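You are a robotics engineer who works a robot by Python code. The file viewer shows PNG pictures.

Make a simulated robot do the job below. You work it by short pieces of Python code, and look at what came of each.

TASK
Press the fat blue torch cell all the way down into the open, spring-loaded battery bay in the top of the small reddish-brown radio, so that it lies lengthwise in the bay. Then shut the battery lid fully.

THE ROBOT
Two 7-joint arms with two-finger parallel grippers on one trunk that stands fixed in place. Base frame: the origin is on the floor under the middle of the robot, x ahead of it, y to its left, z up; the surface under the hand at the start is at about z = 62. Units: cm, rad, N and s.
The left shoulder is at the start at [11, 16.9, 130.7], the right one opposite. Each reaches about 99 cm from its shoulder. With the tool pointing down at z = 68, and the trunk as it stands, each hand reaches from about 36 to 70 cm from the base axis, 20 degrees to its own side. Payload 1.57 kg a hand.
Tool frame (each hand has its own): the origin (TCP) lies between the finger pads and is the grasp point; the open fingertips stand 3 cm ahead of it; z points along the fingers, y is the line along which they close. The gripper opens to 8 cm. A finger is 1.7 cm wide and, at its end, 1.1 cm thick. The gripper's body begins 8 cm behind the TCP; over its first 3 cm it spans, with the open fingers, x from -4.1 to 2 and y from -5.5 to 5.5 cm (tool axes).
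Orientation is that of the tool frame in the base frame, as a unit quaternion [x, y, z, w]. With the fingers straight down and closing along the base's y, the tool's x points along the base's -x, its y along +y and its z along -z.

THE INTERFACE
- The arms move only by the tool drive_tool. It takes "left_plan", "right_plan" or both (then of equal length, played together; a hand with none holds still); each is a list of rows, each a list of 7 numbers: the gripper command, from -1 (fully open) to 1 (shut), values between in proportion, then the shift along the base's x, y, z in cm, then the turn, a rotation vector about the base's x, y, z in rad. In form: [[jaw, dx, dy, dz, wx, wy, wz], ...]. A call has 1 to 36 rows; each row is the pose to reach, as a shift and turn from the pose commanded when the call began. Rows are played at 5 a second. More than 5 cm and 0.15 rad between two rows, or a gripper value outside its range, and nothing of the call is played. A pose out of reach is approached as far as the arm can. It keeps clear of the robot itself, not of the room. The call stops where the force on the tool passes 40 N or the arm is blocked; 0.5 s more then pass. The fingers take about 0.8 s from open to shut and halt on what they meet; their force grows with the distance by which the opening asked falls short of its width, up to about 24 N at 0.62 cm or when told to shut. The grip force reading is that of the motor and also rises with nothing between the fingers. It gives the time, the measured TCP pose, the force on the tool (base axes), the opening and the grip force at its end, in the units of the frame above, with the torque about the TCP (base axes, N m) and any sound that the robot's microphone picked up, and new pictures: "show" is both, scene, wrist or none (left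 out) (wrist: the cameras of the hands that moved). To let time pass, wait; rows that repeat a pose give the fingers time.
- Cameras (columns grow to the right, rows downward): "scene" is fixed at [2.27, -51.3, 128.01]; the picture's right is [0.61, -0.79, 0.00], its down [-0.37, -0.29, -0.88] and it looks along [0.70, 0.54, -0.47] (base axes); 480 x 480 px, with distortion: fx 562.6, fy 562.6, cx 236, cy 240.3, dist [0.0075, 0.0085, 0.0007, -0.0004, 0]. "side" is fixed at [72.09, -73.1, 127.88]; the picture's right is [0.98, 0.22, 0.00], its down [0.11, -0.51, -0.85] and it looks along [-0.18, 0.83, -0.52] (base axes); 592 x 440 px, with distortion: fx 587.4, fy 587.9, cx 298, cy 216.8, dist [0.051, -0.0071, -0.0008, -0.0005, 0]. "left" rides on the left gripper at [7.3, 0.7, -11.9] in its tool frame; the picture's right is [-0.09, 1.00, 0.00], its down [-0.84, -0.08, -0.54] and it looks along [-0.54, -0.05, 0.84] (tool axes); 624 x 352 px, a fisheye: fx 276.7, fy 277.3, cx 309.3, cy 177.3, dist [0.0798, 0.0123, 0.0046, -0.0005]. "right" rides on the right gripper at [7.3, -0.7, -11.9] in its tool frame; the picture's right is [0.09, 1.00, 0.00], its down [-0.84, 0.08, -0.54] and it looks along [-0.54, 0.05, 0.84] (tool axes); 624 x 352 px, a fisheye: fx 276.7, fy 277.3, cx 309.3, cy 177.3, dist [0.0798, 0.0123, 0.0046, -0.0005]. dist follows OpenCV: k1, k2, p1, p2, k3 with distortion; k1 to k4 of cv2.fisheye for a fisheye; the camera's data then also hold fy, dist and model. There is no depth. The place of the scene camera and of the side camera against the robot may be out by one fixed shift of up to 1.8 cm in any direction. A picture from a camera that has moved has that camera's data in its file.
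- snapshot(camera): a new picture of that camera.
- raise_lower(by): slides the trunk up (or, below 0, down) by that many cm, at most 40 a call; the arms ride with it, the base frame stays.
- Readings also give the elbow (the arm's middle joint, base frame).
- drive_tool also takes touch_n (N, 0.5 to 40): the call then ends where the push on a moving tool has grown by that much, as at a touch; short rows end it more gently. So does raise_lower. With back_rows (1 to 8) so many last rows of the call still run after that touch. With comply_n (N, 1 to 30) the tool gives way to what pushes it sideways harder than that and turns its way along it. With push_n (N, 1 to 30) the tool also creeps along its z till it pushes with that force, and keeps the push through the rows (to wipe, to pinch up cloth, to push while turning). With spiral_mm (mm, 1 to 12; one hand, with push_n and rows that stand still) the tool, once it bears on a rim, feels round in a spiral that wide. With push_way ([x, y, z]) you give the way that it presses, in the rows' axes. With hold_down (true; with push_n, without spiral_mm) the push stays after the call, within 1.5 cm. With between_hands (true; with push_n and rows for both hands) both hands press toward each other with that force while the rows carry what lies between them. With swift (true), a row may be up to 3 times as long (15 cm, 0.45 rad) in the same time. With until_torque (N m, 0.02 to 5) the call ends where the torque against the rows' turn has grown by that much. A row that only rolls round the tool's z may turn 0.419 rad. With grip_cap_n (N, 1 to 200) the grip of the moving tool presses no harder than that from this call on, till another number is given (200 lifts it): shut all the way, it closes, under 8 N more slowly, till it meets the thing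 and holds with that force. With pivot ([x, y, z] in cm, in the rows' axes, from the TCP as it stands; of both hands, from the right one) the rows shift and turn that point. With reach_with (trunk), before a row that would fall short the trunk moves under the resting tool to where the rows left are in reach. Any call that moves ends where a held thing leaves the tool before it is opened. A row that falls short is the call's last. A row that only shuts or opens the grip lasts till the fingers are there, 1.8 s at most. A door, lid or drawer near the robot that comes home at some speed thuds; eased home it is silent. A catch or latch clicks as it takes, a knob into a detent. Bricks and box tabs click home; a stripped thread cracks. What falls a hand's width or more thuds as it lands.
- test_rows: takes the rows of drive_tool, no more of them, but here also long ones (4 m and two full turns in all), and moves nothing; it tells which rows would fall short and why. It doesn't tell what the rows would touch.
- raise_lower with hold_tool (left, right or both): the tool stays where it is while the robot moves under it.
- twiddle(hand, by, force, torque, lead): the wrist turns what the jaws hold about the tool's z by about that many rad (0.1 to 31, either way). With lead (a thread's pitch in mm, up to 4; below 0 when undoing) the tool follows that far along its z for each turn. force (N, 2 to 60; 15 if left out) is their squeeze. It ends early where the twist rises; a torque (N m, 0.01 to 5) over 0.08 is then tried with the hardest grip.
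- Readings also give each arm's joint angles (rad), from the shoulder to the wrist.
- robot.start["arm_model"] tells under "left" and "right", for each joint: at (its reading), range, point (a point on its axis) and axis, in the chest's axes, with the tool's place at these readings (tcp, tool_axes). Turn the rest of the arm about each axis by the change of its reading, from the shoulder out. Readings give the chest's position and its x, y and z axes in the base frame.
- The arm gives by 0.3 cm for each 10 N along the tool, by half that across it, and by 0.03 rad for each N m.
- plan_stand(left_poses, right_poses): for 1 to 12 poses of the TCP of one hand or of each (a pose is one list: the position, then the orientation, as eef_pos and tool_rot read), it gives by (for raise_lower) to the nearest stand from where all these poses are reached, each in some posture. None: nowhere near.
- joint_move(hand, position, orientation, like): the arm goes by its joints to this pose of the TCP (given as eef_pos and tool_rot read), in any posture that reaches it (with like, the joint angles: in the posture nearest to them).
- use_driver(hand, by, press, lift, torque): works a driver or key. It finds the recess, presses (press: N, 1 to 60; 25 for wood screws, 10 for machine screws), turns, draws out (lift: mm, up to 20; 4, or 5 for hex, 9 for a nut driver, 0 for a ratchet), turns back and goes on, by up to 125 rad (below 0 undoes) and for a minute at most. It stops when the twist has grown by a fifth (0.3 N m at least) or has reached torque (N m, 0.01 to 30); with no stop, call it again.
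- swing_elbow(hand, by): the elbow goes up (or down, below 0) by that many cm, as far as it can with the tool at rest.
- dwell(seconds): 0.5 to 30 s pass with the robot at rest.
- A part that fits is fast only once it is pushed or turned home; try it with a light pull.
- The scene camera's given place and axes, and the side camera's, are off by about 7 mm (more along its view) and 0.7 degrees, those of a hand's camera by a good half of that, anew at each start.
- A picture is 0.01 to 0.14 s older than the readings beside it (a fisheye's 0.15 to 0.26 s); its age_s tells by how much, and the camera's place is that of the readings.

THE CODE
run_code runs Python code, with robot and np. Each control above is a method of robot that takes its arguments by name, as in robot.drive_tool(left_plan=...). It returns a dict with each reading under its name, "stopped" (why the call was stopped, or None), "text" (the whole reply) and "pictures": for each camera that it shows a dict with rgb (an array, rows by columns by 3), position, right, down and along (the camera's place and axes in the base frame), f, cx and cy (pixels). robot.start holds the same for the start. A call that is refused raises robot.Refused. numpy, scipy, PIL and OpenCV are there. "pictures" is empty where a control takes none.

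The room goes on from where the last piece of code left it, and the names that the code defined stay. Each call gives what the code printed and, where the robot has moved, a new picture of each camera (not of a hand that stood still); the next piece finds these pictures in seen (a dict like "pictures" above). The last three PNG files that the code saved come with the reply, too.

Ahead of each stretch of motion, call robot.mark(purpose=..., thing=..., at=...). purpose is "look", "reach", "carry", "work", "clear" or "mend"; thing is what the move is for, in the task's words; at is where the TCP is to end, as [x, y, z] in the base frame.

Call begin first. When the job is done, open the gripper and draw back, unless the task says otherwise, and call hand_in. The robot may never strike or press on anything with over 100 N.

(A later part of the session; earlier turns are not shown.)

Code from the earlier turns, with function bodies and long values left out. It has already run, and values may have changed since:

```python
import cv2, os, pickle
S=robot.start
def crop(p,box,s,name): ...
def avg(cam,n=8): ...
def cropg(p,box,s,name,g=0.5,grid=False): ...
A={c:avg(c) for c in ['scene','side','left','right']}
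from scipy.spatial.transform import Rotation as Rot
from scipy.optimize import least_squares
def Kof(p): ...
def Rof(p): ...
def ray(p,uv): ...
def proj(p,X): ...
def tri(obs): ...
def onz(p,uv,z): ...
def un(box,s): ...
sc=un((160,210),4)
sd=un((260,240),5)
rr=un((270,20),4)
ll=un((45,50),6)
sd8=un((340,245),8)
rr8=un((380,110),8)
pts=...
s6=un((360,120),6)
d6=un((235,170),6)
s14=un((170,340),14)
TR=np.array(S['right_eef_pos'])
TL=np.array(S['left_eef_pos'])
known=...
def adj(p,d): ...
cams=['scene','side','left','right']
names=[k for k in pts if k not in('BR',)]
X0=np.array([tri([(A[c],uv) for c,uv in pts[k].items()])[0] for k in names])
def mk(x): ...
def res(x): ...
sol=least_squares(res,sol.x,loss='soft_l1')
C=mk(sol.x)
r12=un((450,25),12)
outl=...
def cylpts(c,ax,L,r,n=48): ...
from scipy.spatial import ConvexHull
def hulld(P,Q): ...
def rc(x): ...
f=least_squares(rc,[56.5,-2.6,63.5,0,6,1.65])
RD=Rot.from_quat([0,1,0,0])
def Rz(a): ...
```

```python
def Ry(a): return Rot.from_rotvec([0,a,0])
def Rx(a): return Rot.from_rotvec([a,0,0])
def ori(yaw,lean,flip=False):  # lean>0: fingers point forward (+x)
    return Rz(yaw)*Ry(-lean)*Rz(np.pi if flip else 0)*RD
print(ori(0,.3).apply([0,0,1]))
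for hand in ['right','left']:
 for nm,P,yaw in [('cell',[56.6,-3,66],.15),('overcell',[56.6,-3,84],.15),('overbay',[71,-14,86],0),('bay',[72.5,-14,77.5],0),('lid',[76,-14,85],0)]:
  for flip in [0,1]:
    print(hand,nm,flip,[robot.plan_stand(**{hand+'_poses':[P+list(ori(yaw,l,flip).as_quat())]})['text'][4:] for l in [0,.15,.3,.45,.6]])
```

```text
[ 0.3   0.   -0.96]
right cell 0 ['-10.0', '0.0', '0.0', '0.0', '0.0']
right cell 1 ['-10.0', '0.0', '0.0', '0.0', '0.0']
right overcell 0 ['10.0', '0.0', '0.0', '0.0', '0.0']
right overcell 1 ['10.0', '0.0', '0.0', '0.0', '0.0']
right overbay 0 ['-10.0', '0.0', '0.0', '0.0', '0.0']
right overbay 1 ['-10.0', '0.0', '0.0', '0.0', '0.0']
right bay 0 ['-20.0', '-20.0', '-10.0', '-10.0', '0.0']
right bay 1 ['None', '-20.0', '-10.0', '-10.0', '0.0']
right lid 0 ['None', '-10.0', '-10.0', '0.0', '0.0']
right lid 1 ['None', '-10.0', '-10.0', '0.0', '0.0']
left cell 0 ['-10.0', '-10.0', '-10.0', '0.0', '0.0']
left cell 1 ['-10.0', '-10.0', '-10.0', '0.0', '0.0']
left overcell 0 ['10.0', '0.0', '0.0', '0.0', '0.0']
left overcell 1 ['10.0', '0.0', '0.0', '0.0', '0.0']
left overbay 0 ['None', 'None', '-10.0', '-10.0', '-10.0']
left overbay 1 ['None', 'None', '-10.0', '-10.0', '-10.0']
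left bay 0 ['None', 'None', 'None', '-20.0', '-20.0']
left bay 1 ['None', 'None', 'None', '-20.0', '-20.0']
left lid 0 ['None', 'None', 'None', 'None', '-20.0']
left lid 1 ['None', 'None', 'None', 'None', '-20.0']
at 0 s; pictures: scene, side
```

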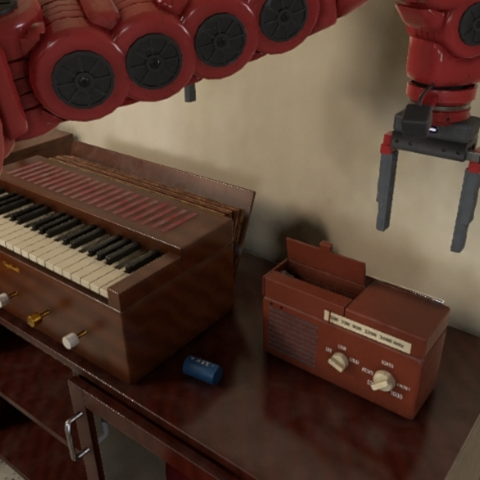

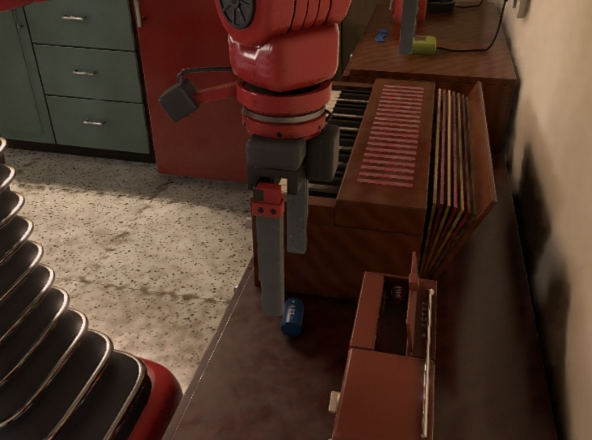

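```python
AM=S['arm_model']['right']
def fk(q,chest):
    p=np.array(AM['tcp']);R=Rot.from_matrix(np.array(AM['tool_axes']).T); el=np.array(AM['point'][3]); wr=np.array(AM['point'][5])
    for i in range(6,-1,-1):
        r=Rot.from_rotvec(np.array(AM['axis'][i])*(q[i]-AM['at'][i])); o=np.array(AM['point'][i])
        p=o+r.apply(p-o); R=r*R
        if i<3: el=o+r.apply(el-o)
        if i<5: wr=o+r.apply(wr-o)
    return p+chest,R,el+chest,wr+chest
def test(P0_,R0_,wps,dz=0,jaw=-1):
    rows=[[jaw,*(np.array(P)+[0,0,dz]-P0_),*(R*R0_.inv()).as_rotvec()] for P,R in wps]
    return robot.test_rows(right_plan=rows)['text']
R0=Rot.from_quat(S['right_tool_rot'])
def ori(yaw,lean,roll=0): return Rz(yaw)*Ry(-lean)*Rz(roll)*RD
for dz in [0,8,12,15]:
  for lean in [.3,.45]:
    for sg in [0,1,-1]:
        w=[([60,-22,98-dz*.5],ori(.07,lean*.7,sg*1.0)),([54,-10,88],ori(.12,lean,sg*2.1)),([51,-3.7,78],ori(.15,lean,sg*np.pi)),([56,-3,66],ori(.15,lean,sg*np.pi)),
           ([54,-3.7,80],ori(.15,lean,sg*np.pi)),([61,-10,87],ori(.1,lean,sg*np.pi/2)),([71,-14,86],ori(0,.3)),([72.3,-14,77.5],ori(0,.3))]
        try: print(dz,lean,sg,test(TR,R0,w,dz))
        except robot.Refused as e: print(e)
```

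```text
0 0.3 0 right hand would fall short: row 1, 2, 3, 4, 5, 6, 7, 8 (row 1: joint 3, 6 at its end (1 is at the shoulder); short by 9.7 cm and 0.175 rad; another posture of the arm reaches the last pose; with reach_with the robot looks for a place from which the rows are in reach)
0 0.3 1 right hand would fall short: row 1, 2, 3, 4, 5, 6, 7 (row 1: joint 3, 6 at its end (1 is at the shoulder); short by 9.8 cm and 0.925 rad; another posture of the arm reaches the last pose; with reach_with the robot looks for a place from which the rows are in reach)
0 0.3 -1 right hand would fall short: row 1, 2, 3, 4, 5, 6, 7, 8 (row 1: joint 3, 6 at its end (1 is at the shoulder); short by 9.7 cm and 0.803 rad; another posture of the arm reaches the last pose; with reach_with the robot looks for a place from which the rows are in reach)
0 0.45 0 right hand would fall short: row 1, 2, 3, 4, 5, 6, 7, 8 (row 1: joint 3, 6 at its end (1 is at the shoulder); short by 10.1 cm and 0.279 rad; another posture of the arm reaches the last pose; with reach_with the robot looks for a place from which the rows are in reach)
0 0.45 1 right hand would fall short: row 1, 2, 3, 4, 5, 6, 7 (row 1: joint 3, 6 at its end (1 is at the shoulder); short by 10.0 cm and 0.977 rad; another posture of the arm reaches the last pose; with reach_with the robot looks for a place from which the rows are in reach)
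0 0.45 -1 right hand would fall short: row 1, 2, 3, 4, 5, 6, 7, 8 (row 1: joint 3, 6 at its end (1 is at the shoulder); short by 9.7 cm and 0.855 rad; another posture of the arm reaches the last pose; with reach_with the robot looks for a place from which the rows are in reach)
8 0.3 0 right hand would fall short: row 1, 2, 3, 4, 5, 6, 7, 8 (row 1: joint 3, 6 at its end (1 is at the shoulder); short by 10.1 cm and 0.175 rad; another posture of the arm reaches the last pose; with reach_with the robot looks for a place from which the rows are in reach)
8 0.3 1 right hand would fall short: row 1, 2, 3, 4, 5, 6, 7 (row 1: joint 3, 6 at its end (1 is at the shoulder); short by 10.1 cm and 0.908 rad; another posture of the arm reaches the last pose; with reach_with the robot looks for a place from which the rows are in reach)
8 0.3 -1 right hand would fall short: row 1, 2, 3, 4, 5, 6, 7, 8 (row 1: joint 3, 6 at its end (1 is at the shoulder); short by 9.9 cm and 0.785 rad; another posture of the arm reaches the last pose; with reach_with the robot looks for a place from which the rows are in reach)
8 0.45 0 right hand would fall short: row 1, 2, 3, 4, 5, 6, 7, 8 (row 1: joint 3, 6 at its end (1 is at the shoulder); short by 10.4 cm and 0.279 rad; another posture of the arm reaches the last pose; with reach_with the robot looks for a place from which the rows are in reach)
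8 0.45 1 right hand would fall short: row 1, 2, 3, 4, 5, 6, 7, 8 (row 1: joint 3, 6 at its end (1 is at the shoulder); short by 10.6 cm and 0.977 rad; another posture of the arm reaches the last pose; with reach_with the robot looks for a place from which the rows are in reach)
8 0.45 -1 right hand would fall short: row 1, 2, 3, 4, 5, 6, 7, 8 (row 1: joint 3, 6 at its end (1 is at the shoulder); short by 10.4 cm and 0.838 rad; another posture of the arm reaches the last pose; with reach_with the robot looks for a place from which the rows are in reach)
12 0.3 0 right hand would fall short: row 1, 2, 3, 4, 5, 6, 7, 8 (row 1: joint 3, 6 at its end (1 is at the shoulder); short by 10.8 cm and 0.175 rad; another posture of the arm reaches the last pose; with reach_with the robot looks for a place from which the rows are in reach)
12 0.3 1 right hand would fall short: row 1, 2, 3, 4, 5, 6, 7 (row 1: joint 3, 6 at its end (1 is at the shoulder); short by 10.6 cm and 0.908 rad; another posture of the arm reaches the last pose; with reach_with the robot looks for a place from which the rows are in reach)
12 0.3 -1 right hand would fall short: row 1, 2, 3, 4, 5, 6, 7 (row 1: joint 3, 6 at its end (1 is at the shoulder); short by 10.4 cm and 0.785 rad; another posture of the arm reaches the last pose; with reach_with the robot looks for a place from which the rows are in reach)
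12 0.45 0 right hand would fall short: row 1, 2, 3, 4, 5, 6, 7, 8 (row 1: joint 3, 6 at its end (1 is at the shoulder); short by 11.1 cm and 0.279 rad; another posture of the arm reaches the last pose; with reach_with the robot looks for a place from which the rows are in reach)
12 0.45 1 right hand would fall short: row 1, 2, 3, 4, 5, 6, 7 (row 1: joint 3, 6 at its end (1 is at the shoulder); short by 11.3 cm and 0.977 rad; another posture of the arm reaches the last pose; with reach_with the robot looks for a place from which the rows are in reach)
12 0.45 -1 right hand would fall short: row 1, 2, 3, 4, 5, 6, 7 (row 1: joint 3, 6 at its end (1 is at the shoulder); short by 10.9 cm and 0.838 rad; another posture of the arm reaches the last pose; with reach_with the robot looks for a place from which the rows are in reach)
15 0.3 0 right hand would fall short: row 1, 2, 3, 4, 5, 6, 7, 8 (row 1: joint 3, 6 at its end (1 is at the shoulder); short by 11.4 cm and 0.175 rad; another posture of the arm reaches the last pose; with reach_with the robot looks for a place from which the rows are in reach)
15 0.3 1 right hand would fall short: row 1, 2, 3, 4, 5, 6, 7 (row 1: joint 3, 6 at its end (1 is at the shoulder); short by 11.3 cm and 0.908 rad; another posture of the arm reaches the last pose; with reach_with the robot looks for a place from which the rows are in reach)
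15 0.3 -1 right hand would fall short: row 1, 2, 3, 4, 5, 6, 7 (row 1: joint 3, 6 at its end (1 is at the shoulder); short by 11.1 cm and 0.768 rad; another posture of the arm reaches the last pose; with reach_with the robot looks for a place from which the rows are in reach)
15 0.45 0 right hand would fall short: row 1, 2, 3, 4, 5, 6, 7, 8 (row 1: joint 3, 6 at its end (1 is at the shoulder); short by 11.8 cm and 0.279 rad; another posture of the arm reaches the last pose; with reach_with the robot looks for a place from which the rows are in reach)
15 0.45 1 right hand would fall short: row 1, 2, 3, 4, 5, 6, 7 (row 1: joint 3, 6 at its end (1 is at the shoulder); short by 11.8 cm and 0.96 rad; another posture of the arm reaches the last pose; with reach_with the robot looks for a place from which the rows are in reach)
15 0.45 -1 right hand would fall short: row 1, 2, 3, 4, 5, 6, 7 (row 1: joint 3, 6 at its end (1 is at the shoulder); short by 11.6 cm and 0.838 rad; another posture of the arm reaches the last pose; with reach_with the robot looks for a place from which the rows are in reach)
at 0 s; pictures: scene, side
```

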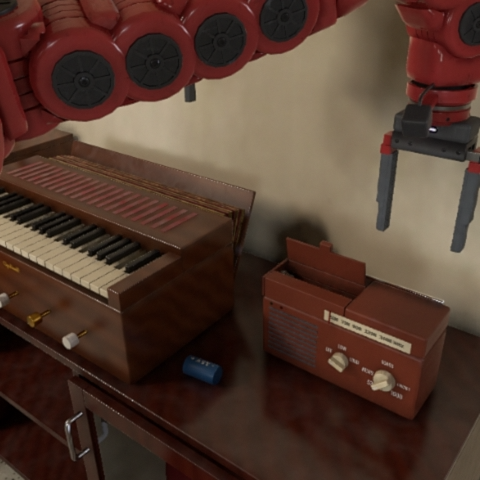

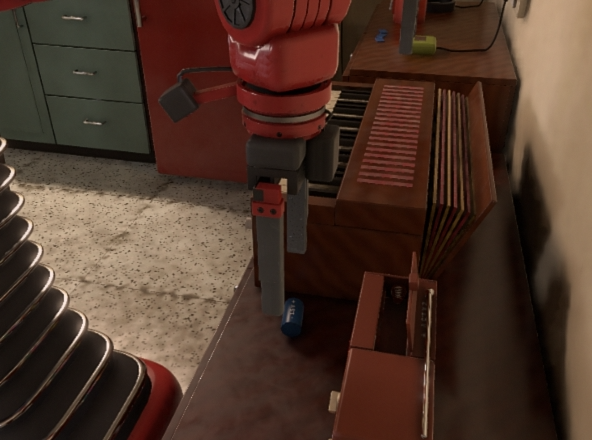

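```python
def rm(ax,a):
    c,s=np.cos(a),np.sin(a)
    return {'x':np.array([[1,0,0],[0,c,-s],[0,s,c]]),'y':np.array([[c,0,s],[0,1,0],[-s,0,c]]),'z':np.array([[c,-s,0],[s,c,0],[0,0,1]])}[ax]
def fk(q,dz=0,full=False):
    p=np.array([10.99,-16.94,130.77+dz]); R=rm('y',-0.0036*0)@rm('z',-q[0]); ch=[p.copy()]
    def go(l):
        nonlocal p; p=p+R@np.array([0,0,-l]); ch.append(p.copy())
    go(8.5)
    for _ in range(3): R=R@rm('y',-q[1]); go(5.75)
    for _ in range(2): R=R@rm('x',-q[2]); go(5.75)
    for _ in range(4): R=R@rm('y',-q[3]); go(5.75)
    R=R@rm('z',-q[4]); go(5.5)
    for l in (5.75,5.75,6.0): R=R@rm('y',-q[5]); go(l)
    R=R@rm('z',-q[6]); go(15.5)
    R=R@RD.as_matrix()
    return (p,R,np.array(ch)) if full else (p,R)
q0=np.array(AM['at']); print(fk(q0),TR)
lo,hi=np.array(AM['range']).T
def ik(P,R,qi,dz=0,w=0.02):
    Rm=R.as_matrix(); mid=(lo+hi)/2; hw=(hi-lo)/2
    def r(q):
        p,M=fk(q,dz); return np.r_[p-P,30*Rot.from_matrix(M@Rm.T).as_rotvec(),w*((q-mid)/hw)**3*5,w*(q-qi)]
    s=least_squares(r,np.clip(qi,lo+1e-3,hi-1e-3),bounds=(lo,hi)); return s.x,np.linalg.norm(s.fun[:6])
for dz in [-6,-10,-14]:
    print('dz',dz)
    for nm,P,R,q7 in [('over',[52,-3.7,78],ori(.15,.35,np.pi),-2.8),('over',[51,-3.7,78],ori(.15,.45,np.pi),-2.8),('cell',[56,-3,66],ori(.15,.35,np.pi),-2.8),('cell',[56,-3,66],ori(.15,.45,np.pi),-2.8),('mid',[63,-8,85],ori(.1,.4,np.pi/2),-1.4),('ob',[72,-14,85],ori(0,.3),0),('bay',[72.3,-14,77.5],ori(0,.3),0),('bay',[72.3,-14,77.5],ori(0,.2),0),('press',[72.3,-14,80],ori(0,.15),0),('lid',[76,-14,85],ori(0,.3),0)]:
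        q,e=ik(np.array(P),R,np.array([-.5,.4,.3,0,0,-.3,q7]),dz); print(nm,q,round(e,2))
```

```text
(array([ 62.58, -33.33,  98.64]), array([[-1.,  0.,  0.],
       [ 0.,  1., -0.],
       [-0., -0., -1.]])) [ 62.99 -33.18  98.26]
dz -6
over [-1.18  0.65  0.63 -0.19 -0.55 -0.29 -3.  ] 13.37
over [-1.18  0.65  0.63 -0.23 -0.71 -0.22 -2.81] 15.61
cell [-1.04  0.61  0.63 -0.3  -0.71 -0.09 -2.85] 4.72
cell [-1.08  0.59  0.63 -0.3  -0.84 -0.05 -2.67] 6.17
mid [-0.44  0.22  0.52  0.48  1.01 -0.68 -1.01] 0.0
ob [-0.58  0.35  0.45  0.27  0.49 -0.64  0.08] 0.0
bay [-0.55  0.31  0.4   0.25  0.46 -0.58  0.08] 0.0
bay [-0.71  0.41  0.45  0.11  0.29 -0.53 -0.11] 0.0
press [-0.68  0.48  0.43  0.06  0.13 -0.52 -0.15] 0.0
lid [-0.64  0.46  0.41  0.11  0.18 -0.54 -0.12] 0.0
dz -10
over [-1.29  0.65  0.63 -0.12 -0.52 -0.39 -3.  ] 14.56
over [-0.26  0.16  0.63  0.65  1.41 -0.63 -2.05] 0.11
cell [-1.02  0.65  0.63 -0.3  -0.85 -0.12 -2.77] 6.4
cell [-1.04  0.64  0.63 -0.3  -0.97 -0.1  -2.63] 7.91
mid [-0.52  0.25  0.63  0.45  1.18 -0.68 -0.99] 0.06
ob [-0.63  0.38  0.48  0.26  0.45 -0.66  0.03] 0.0
bay [-0.56  0.33  0.42  0.26  0.48 -0.61  0.08] 0.0
bay [-0.75  0.44  0.48  0.11  0.24 -0.55 -0.13] 0.0
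press [-0.7   0.5   0.44  0.07  0.08 -0.55 -0.16] 0.0
lid [-0.65  0.49  0.41  0.12  0.11 -0.56 -0.14] 0.0
dz -14
over [-0.33  0.22  0.63  0.6   1.55 -0.68 -2.12] 0.31
over [-0.25  0.21  0.63  0.65  1.55 -0.66 -2.01] 0.27
cell [-1.08  0.65  0.63 -0.25 -0.62 -0.19 -2.97] 8.76
cell [-1.04  0.65  0.63 -0.3  -1.06 -0.1  -2.54] 10.0
mid [-0.47  0.27  0.63  0.47  1.25 -0.68 -0.98] 2.19
ob [-0.74  0.44  0.52  0.22  0.33 -0.67 -0.07] 0.0
bay [-0.6   0.36  0.45  0.26  0.47 -0.64  0.06] 0.0
bay [-0.77  0.48  0.49  0.11  0.16 -0.57 -0.16] 0.0
press [-0.7   0.53  0.44  0.08  0.02 -0.58 -0.17] 0.0
lid [-0.63  0.53  0.4   0.12  0.04 -0.58 -0.15] 0.0
at 0 s; pictures: none, as the robot has not moved
```

```python
rng=np.random.default_rng(0)
def marg(q): return np.min(np.minimum(q-lo,hi-q)*[1,3,2,4,1,3,1])
def mik(P,R,dz,n=12):
    out=[]
    for _ in range(n):
        qi=rng.uniform([-1.2,-.1,-.6,0,-1.5,-.6,-3],[.6,.6,.6,.6,1.5,-.1,3])
        q,e=ik(np.array(P),R,qi,dz)
        if e<.1: out.append(q)
    return sorted(out,key=lambda q:-marg(q))
for dz in [-8]:
  for lean in [.3,.45]:
    for roll in [0,np.pi]:
      for P in [[53.5,-3.5,76],[56,-3,66]]:
        o=mik(P,ori(.15,lean,roll),dz); print(dz,lean,round(roll),P,[(q,round(marg(q),2)) for q in o[:2]])
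off=TR-fk(q0)[0]
for dz in [0,-8]:
  for lean in [.3,.45]:
    for roll,q7 in [(0,.7),(np.pi,-2.4)]:
        q1,e=ik(np.array([53.5,-3.5,76]),ori(.15,lean,roll),np.array([-.4,.15,.55,.5,1.1,-.6,q7]),dz)
        w=[]
        for t in np.linspace(0,1,21)[1:]:
            p,M=fk(q0+(q1-q0)*t,dz); w.append((p+off*(1-t),Rot.from_matrix(M)))
        print(dz,lean,roll,q1,e,np.array([p for p,_ in w[1::4]]).round(0).tolist())
        print(test(TR,R0,w+[([56,-3,66],ori(.15,lean,roll))],-dz))
```

```text
-8 0.3 0 [53.5, -3.5, 76] [(array([-0.25,  0.14, -0.52,  0.55, -1.22, -0.66, -0.49]), np.float64(0.08)), (array([-0.25,  0.14, -0.52,  0.55, -1.22, -0.66, -0.49]), np.float64(0.07))]
-8 0.3 0 [56, -3, 66] [(array([-0.07,  0.09, -0.42,  0.46, -0.84, -0.58, -0.28]), np.float64(0.31)), (array([-0.07,  0.09, -0.42,  0.46, -0.84, -0.58, -0.28]), np.float64(0.31))]
-8 0.3 3 [53.5, -3.5, 76] [(array([-0.24,  0.14, -0.52,  0.55, -1.23, -0.65,  2.65]), np.float64(0.08)), (array([-0.24,  0.14, -0.52,  0.55, -1.23, -0.65,  2.65]), np.float64(0.08))]
-8 0.3 3 [56, -3, 66] [(array([-0.62,  0.09,  0.47,  0.46,  0.82, -0.58, -2.5 ]), np.float64(0.29)), (array([-0.62,  0.09,  0.46,  0.46,  0.81, -0.58, -2.5 ]), np.float64(0.29))]
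-8 0.45 0 [53.5, -3.5, 76] [(array([-0.37,  0.11, -0.49,  0.59, -1.14, -0.61, -0.51]), np.float64(0.2)), (array([-0.37,  0.11, -0.49,  0.59, -1.13, -0.61, -0.51]), np.float64(0.2))]
-8 0.45 0 [56, -3, 66] [(array([-0.16,  0.05, -0.4 ,  0.5 , -0.76, -0.53, -0.3 ]), np.float64(0.45)), (array([-0.16,  0.05, -0.4 ,  0.5 , -0.76, -0.53, -0.29]), np.float64(0.45))]
-8 0.45 3 [53.5, -3.5, 76] [(array([-0.36,  0.11, -0.51,  0.59, -1.16, -0.6 ,  2.62]), np.float64(0.21)), (array([-0.36,  0.11, -0.51,  0.59, -1.16, -0.61,  2.62]), np.float64(0.21))]
-8 0.45 3 [56, -3, 66] [(array([-0.56,  0.05,  0.44,  0.5 ,  0.67, -0.55, -2.44]), np.float64(0.38)), (array([-0.57,  0.05,  0.45,  0.5 ,  0.68, -0.55, -2.43]), np.float64(0.36))]
0 0.3 0 [-0.52  0.08  0.47  0.51  0.88 -0.62  0.73] 0.0005768643481854136 [[66.0, -35.0, 99.0], [70.0, -34.0, 100.0], [73.0, -28.0, 97.0], [71.0, -18.0, 90.0], [61.0, -8.0, 81.0]]
every row is in reach
0 0.3 3.141592653589793 [-0.53  0.08  0.49  0.51  0.91 -0.61 -2.4 ] 0.0004983656216907776 [[66.0, -35.0, 99.0], [70.0, -34.0, 100.0], [73.0, -28.0, 97.0], [71.0, -18.0, 91.0], [61.0, -8.0, 81.0]]
right hand would fall short: row 20, 21 (row 20: joint 6, 7 at its end (1 is at the shoulder); short by 0.5 cm and 0.593 rad; another posture of the arm reaches the last pose; with reach_with the robot looks for a place from which the rows are in reach)
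0 0.45 0 [-0.47  0.04  0.45  0.55  0.73 -0.58  0.76] 0.0006370046573742356 [[66.0, -36.0, 99.0], [70.0, -36.0, 100.0], [74.0, -30.0, 98.0], [72.0, -19.0, 91.0], [62.0, -8.0, 81.0]]
every row is in reach
0 0.45 3.141592653589793 [-0.48  0.04  0.47  0.55  0.76 -0.58 -2.35] 0.0005585773820264469 [[66.0, -36.0, 99.0], [70.0, -36.0, 101.0], [74.0, -30.0, 99.0], [72.0, -20.0, 91.0], [62.0, -8.0, 81.0]]
every row is in reach
-8 0.3 0 [-0.43  0.14  0.53  0.55  1.16 -0.68  0.84] 0.0008087226965207973 [[66.0, -35.0, 92.0], [70.0, -34.0, 95.0], [73.0, -28.0, 95.0], [71.0, -17.0, 90.0], [61.0, -7.0, 81.0]]
every row is in reach
-8 0.3 3.141592653589793 [-0.43  0.14  0.53  0.55  1.16 -0.67 -2.3 ] 0.0007258766385369573 [[66.0, -35.0, 92.0], [70.0, -34.0, 95.0], [73.0, -28.0, 95.0], [71.0, -17.0, 90.0], [61.0, -7.0, 81.0]]
right hand would fall short: row 20, 21 (row 20: joint 3, 6 at its end (1 is at the shoulder); short by 4.4 cm and 5.306 rad; another posture of the arm reaches the last pose; with reach_with the robot looks for a place from which the rows are in reach)
-8 0.45 0 [-0.34  0.11  0.51  0.6   1.04 -0.65  0.89] 0.0009992591515857725 [[66.0, -36.0, 92.0], [71.0, -36.0, 96.0], [73.0, -30.0, 97.0], [71.0, -19.0, 91.0], [62.0, -8.0, 81.0]]
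every row is in reach
-8 0.45 3.141592653589793 [-0.35  0.11  0.52  0.6   1.05 -0.64 -2.25] 0.0009041798470155428 [[66.0, -36.0, 92.0], [71.0, -37.0, 96.0], [73.0, -30.0, 97.0], [72.0, -19.0, 91.0], [62.0, -8.0, 81.0]]
right hand would fall short: row 20, 21 (row 20: joint 3, 6 at its end (1 is at the shoulder); short by 4.8 cm and 5.253 rad; another posture of the arm reaches the last pose; with reach_with the robot looks for a place from which the rows are in reach)
at 0 s; pictures: scene, side
```

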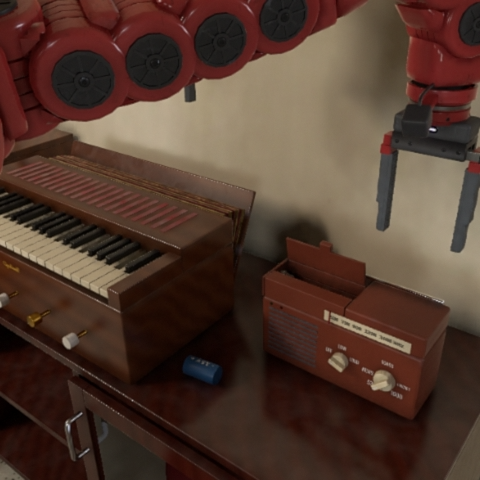

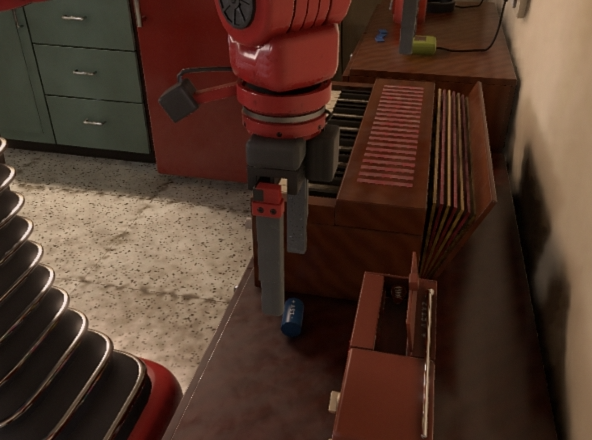

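```python
from scipy.interpolate import PchipInterpolator
def spl(W,n,ts=None):
    W=np.array(W,float)
    if ts is None:
        d=np.maximum(np.linalg.norm(np.diff(W[:,:3],axis=0),axis=1)/4,np.linalg.norm(np.diff(W[:,3:],axis=0),axis=1)/.14); ts=np.r_[0,np.cumsum(d)]
    ts=np.array(ts,float)/ts[-1]; V=PchipInterpolator(ts,W)(np.linspace(0,1,n+1)[1:])
    return [(v[:3],ori(*v[3:6])) for v in V]
cellc=np.array([56.65,-3.02,63.75])
for dz in [0,-4,-7]:
  for lean in [.4,.5]:
    a=ori(.15,lean).apply([0,0,1]); g=cellc-1.95*a
    W1=[[*(TR+[0,0,dz]),0,0,0],[69,-18,90,0,.35,1.2],[61,-7,81,.12,lean,2.5],[*(g-7*a),.15,lean,np.pi]]
    W2=[[*g,.15,lean,np.pi],[58,-5,77,.12,lean,2.6],[65,-11,85,0,.35,1.2],[71,-14,85,0,.25,0]]
    w=spl(W1,14)+[(g,ori(.15,lean,np.pi))]+spl(W2,14)+[([72.2,-14,81],ori(0,.25)),([72.2,-14,77.5],ori(0,.25)),([71,-14,88],ori(0,.25)),([76,-14,88],ori(0,.25)),([76,-14,85],ori(0,.25))]
    print(dz,lean,test(TR,R0,w,-dz))
```

```text
0 0.4 right hand would fall short: row 2, 3, 4, 5 (row 2: joint 3, 6 at its end (1 is at the shoulder); short by 0.9 cm and 0.052 rad; another posture of the arm reaches the last pose; with reach_with the robot looks for a place from which the rows are in reach)
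0 0.5 every row is in reach
-4 0.4 right hand would fall short: row 2, 3, 4, 5, 6, 7, 8, 9, 10, 11, 12, 13, 14 (row 2: joint 3, 6 at its end (1 is at the shoulder); short by 1.1 cm and 0.07 rad; another posture of the arm reaches the last pose; with reach_with the robot looks for a place from which the rows are in reach)
-4 0.5 right hand would fall short: row 3, 4, 5, 6, 7, 8, 9, 10, 11, 12, 13, 14 (row 3: joint 3, 6 at its end (1 is at the shoulder); short by 2.4 cm and 0.175 rad; another posture of the arm reaches the last pose; with reach_with the robot looks for a place from which the rows are in reach)
-7 0.4 right hand would fall short: row 2, 3, 4, 5, 6, 7, 8, 9, 10, 11, 12, 13, 14 (row 2: joint 3, 6 at its end (1 is at the shoulder); short by 0.7 cm and 0.052 rad; another posture of the arm reaches the last pose; with reach_with the robot looks for a place from which the rows are in reach)
-7 0.5 right hand would fall short: row 3, 4, 5, 6, 7, 8, 9, 10, 11, 12, 13, 14 (row 3: joint 3, 6 at its end (1 is at the shoulder); short by 2.5 cm and 0.192 rad; another posture of the arm reaches the last pose; with reach_with the robot looks for a place from which the rows are in reach)
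at 0 s; pictures: scene, side
```

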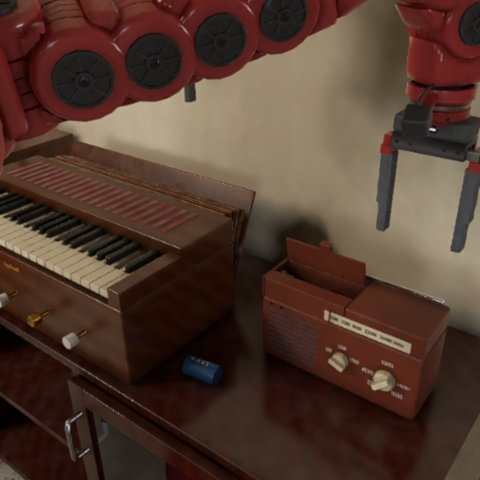

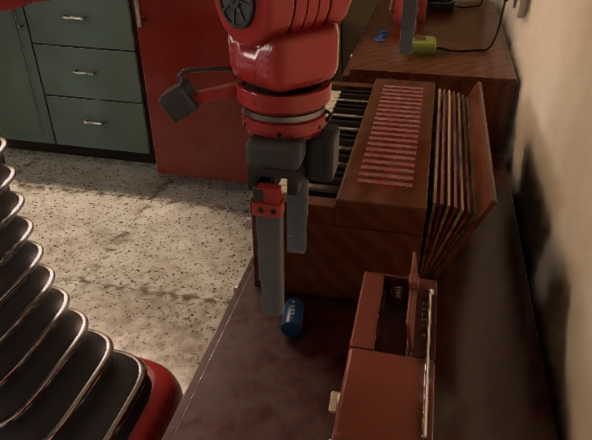

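```python
cmdP=TR.copy(); cmdR=R0; last=S
def mkrows(wps,jaw):
    js=np.broadcast_to(jaw,len(wps))
    return [[float(j),*map(float,np.array(P)-cmdP),*map(float,(R*cmdR.inv()).as_rotvec())] for (P,R),j in zip(wps,js)]
def steps(wps):
    w=[(cmdP,cmdR)]+list(wps)
    return max(np.linalg.norm(np.array(b[0])-a[0]) for a,b in zip(w,w[1:])),max((b[1]*a[1].inv()).magnitude() for a,b in zip(w,w[1:]))
def chk(wps,jaw=-1):
    t=robot.test_rows(right_plan=mkrows(wps,jaw))['text']; print(np.array(steps(wps)),t); return 'every row' in t
def go(wps,jaw,**kw):
    global cmdP,cmdR,last
    r=robot.drive_tool(right_plan=mkrows(wps,jaw),**kw); last=r
    if r['stopped']: cmdP=np.array(r['right_eef_pos']); cmdR=Rot.from_quat(r['right_tool_rot'])
    else: cmdP=np.array(wps[-1][0],float); cmdR=wps[-1][1]
    print('\n'.join(l for l in r['text'].split('\n') if not l.startswith('left') and not l.startswith('chest axes')))
    print('err',np.array(r['right_eef_pos'])-wps[-1][0],(Rot.from_quat(r['right_tool_rot'])*wps[-1][1].inv()).as_rotvec()*57.3)
    return r
lean=.5; a=ori(.15,lean).apply([0,0,1]); g=cellc-1.95*a
W1=[[*TR,0,0,0],[68,-25,94,0,.12,.55],[70,-17,90,0,.3,1.1],[61,-7,81,.12,lean,2.4],[*(g-7*a),.15,lean,np.pi]]
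w1=spl(W1,25,[0,4.5,9,19,25])
ok=chk(w1+[(g,ori(.15,lean,np.pi))]); print(steps(w1))
if ok:
    robot.mark(purpose='reach',thing='fat blue torch cell',at=list(map(float,g)))
    r=go(w1[:9],-1)
    B={c:avg(c) for c in ['scene','side','right']}
    cropg(B['right'],(0,0,624,352),2,'a.png',0.55)
```

```text
[7.   0.15] every row is in reach
(np.float64(2.501191946962381), 0.14857118624655258)
time: 3.4
right_eef_pos: [69.97, -17.24, 90.1]
right_tool_rot: [-0.516, 0.844, -0.078, 0.126]
right_contact_force: [0.7, -0.2, 0.4]
right_ft_torque: [-0.02, -0.01, 0.0]
right_width: 8.0
right_gripper_force: 0.0
right_joint angles: [-0.674, 0.302, 0.597, 0.271, 0.757, -0.634, -1.012]
right_elbow: [43.85, -18.88, 107.87]
right joints allow a turn about the tool's z of: [4.014, -1.92]
trunk travel left (down, up): [-62.1, 26.9]
chest position: [0.44, 0.0, 122.19]
err [-0.03 -0.24  0.1 ] [-0.05  0.15 -0.15]
at 3 s; pictures: scene, right, side, a.png
```

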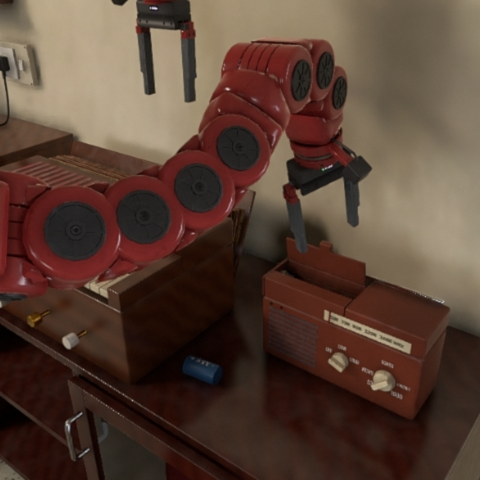

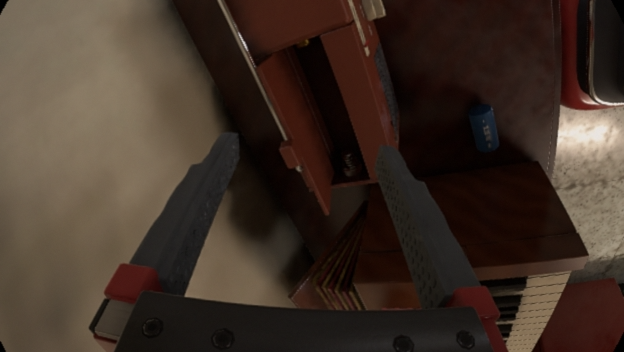

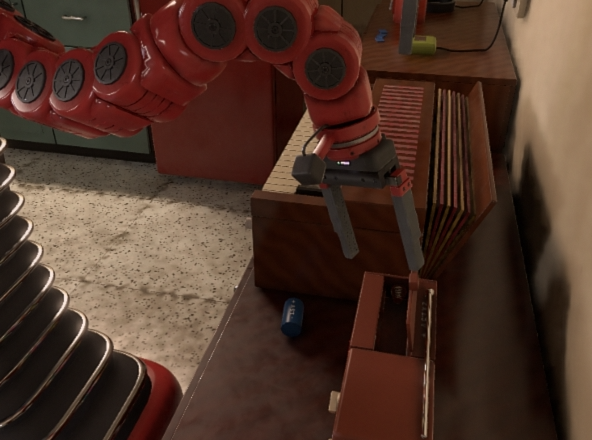

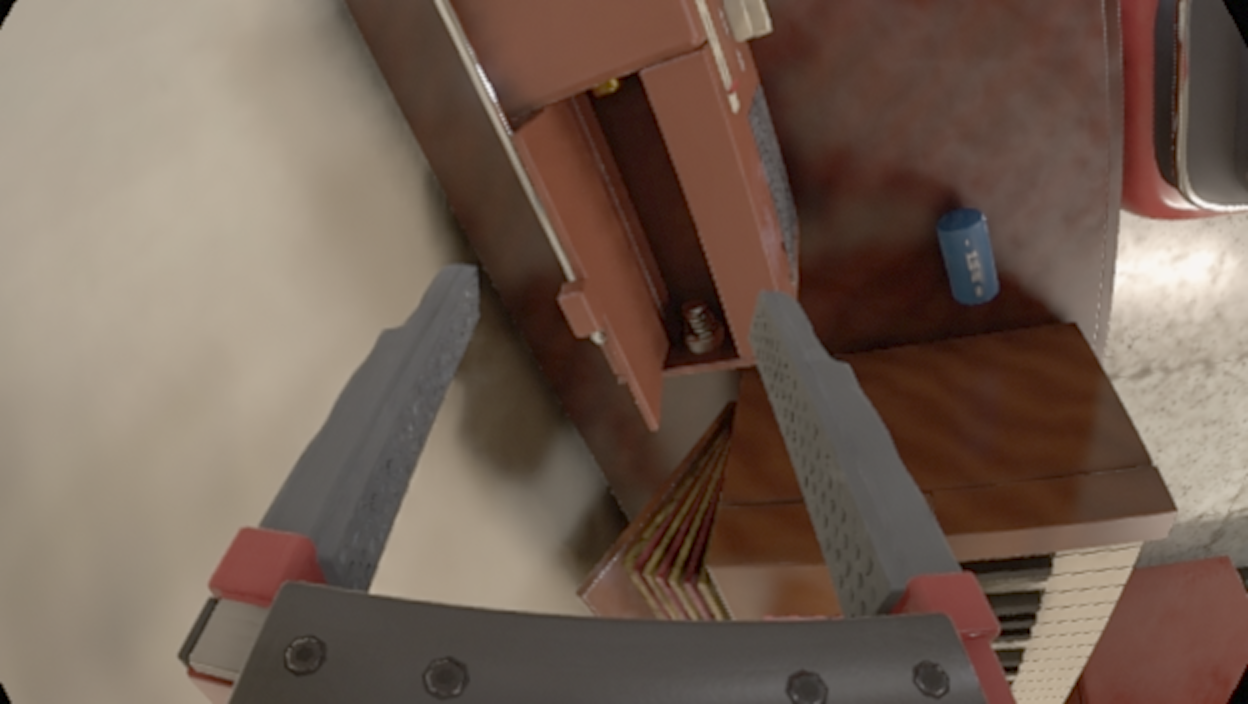

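```python
SB=last
cropg(B['right'],(245,10,385,120),8,'a.png',0.45)
cropg(B['right'],(270,110,410,220),8,'b.png',0.45)
cropg(B['right'],(455,95,515,160),14,'c.png',0.6)
print({k:v for k,v in B['right'].items() if 'rgb' not in k})
```

```text
{'position': array([ 64.09, -23.94, 100.62]), 'right': array([-0.89,  0.37, -0.27]), 'down': array([0.14, 0.78, 0.61]), 'along': array([ 0.44,  0.5 , -0.74]), 'f': 276.7, 'cx': 309.3, 'cy': 177.3, 'fy': 277.3, 'dist': array([ 0.08,  0.01,  0.  , -0.  ]), 'model': 'fisheye', 'age_s': 0.199}
at 3 s; pictures: a.png, b.png, c.png
```

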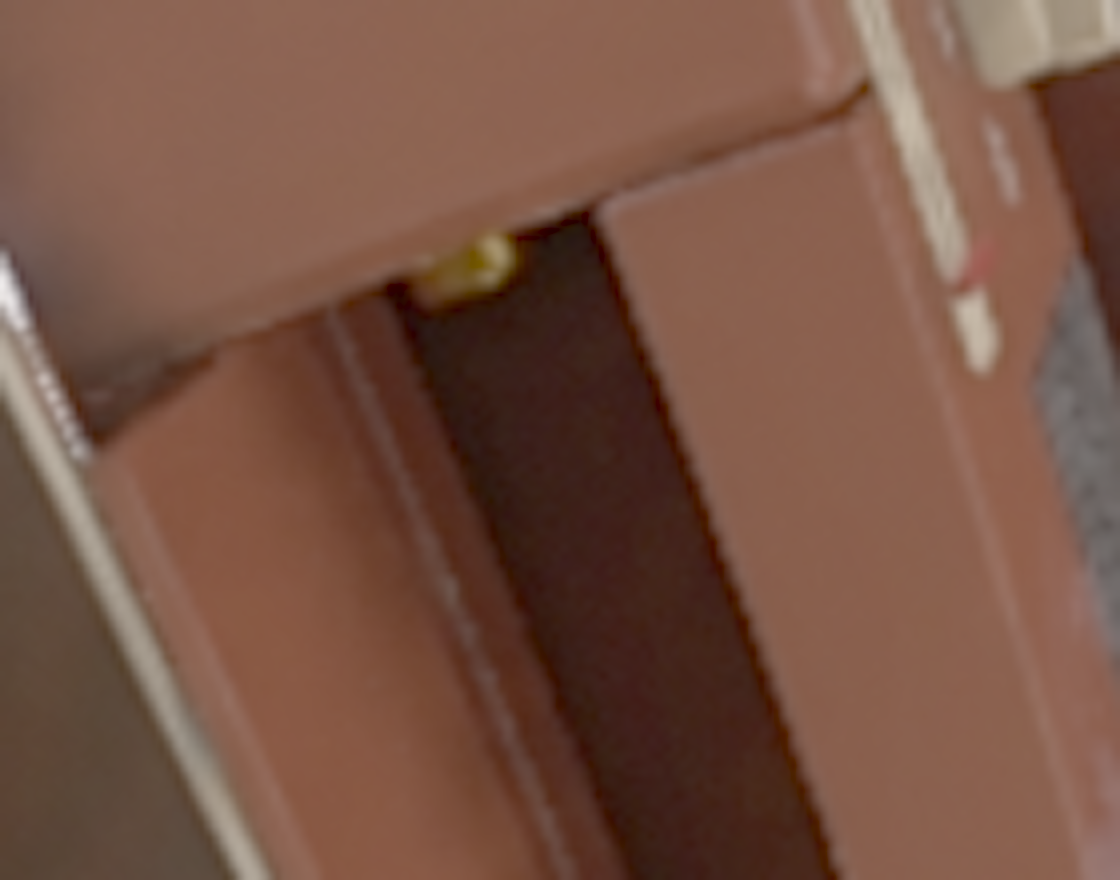

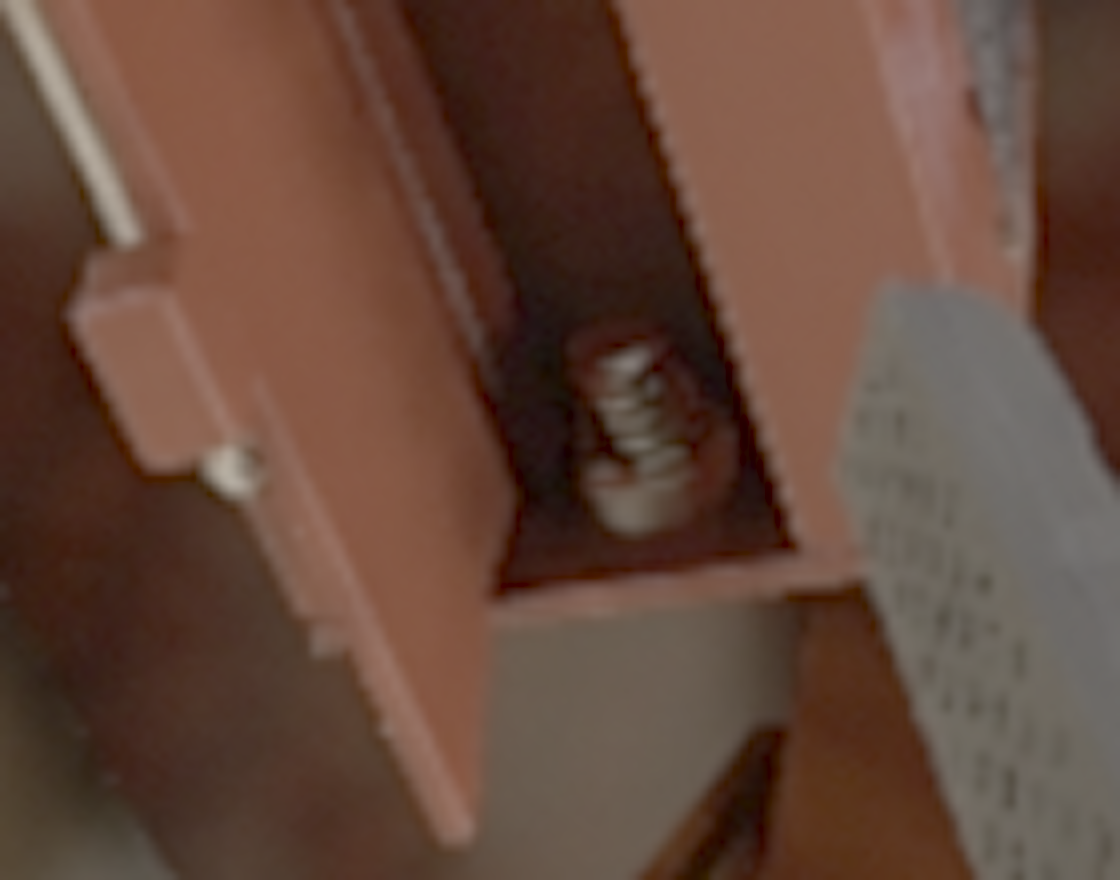

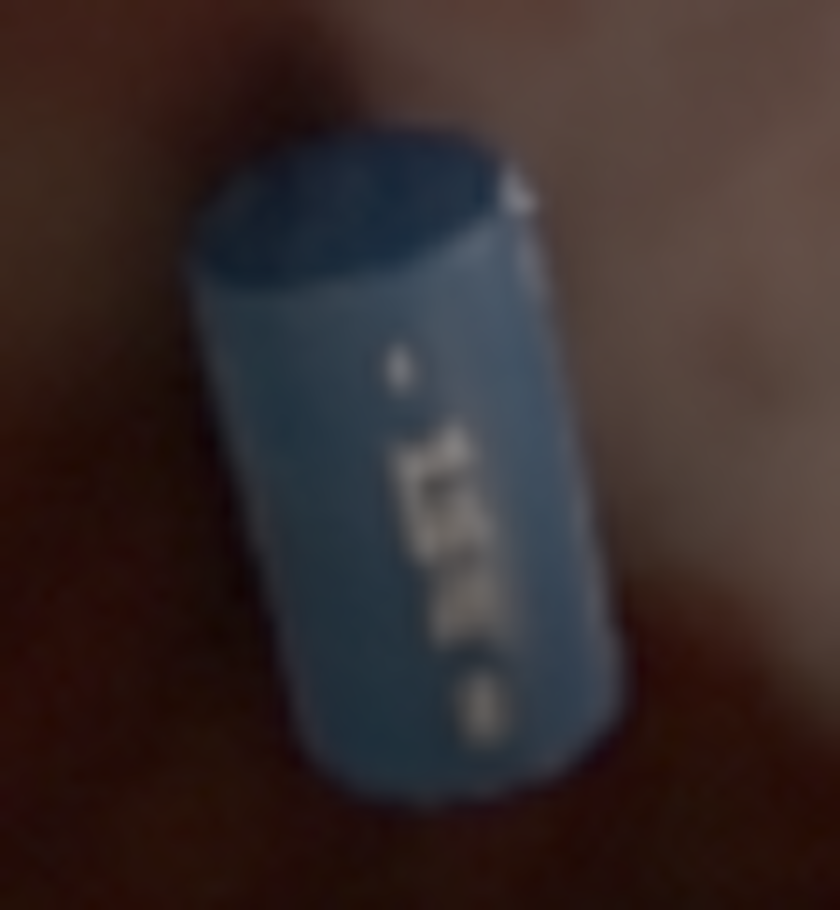

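```python
cropg(B['scene'],(270,170,380,270),9,'a.png',0.7)
cropg(B['side'],(325,215,445,305),9,'b.png',0.7)
cropg(B['right'],(180,115,440,215),5,'c.png',0.6)
```

```text
at 3 s; pictures: a.png, b.png, c.png
```

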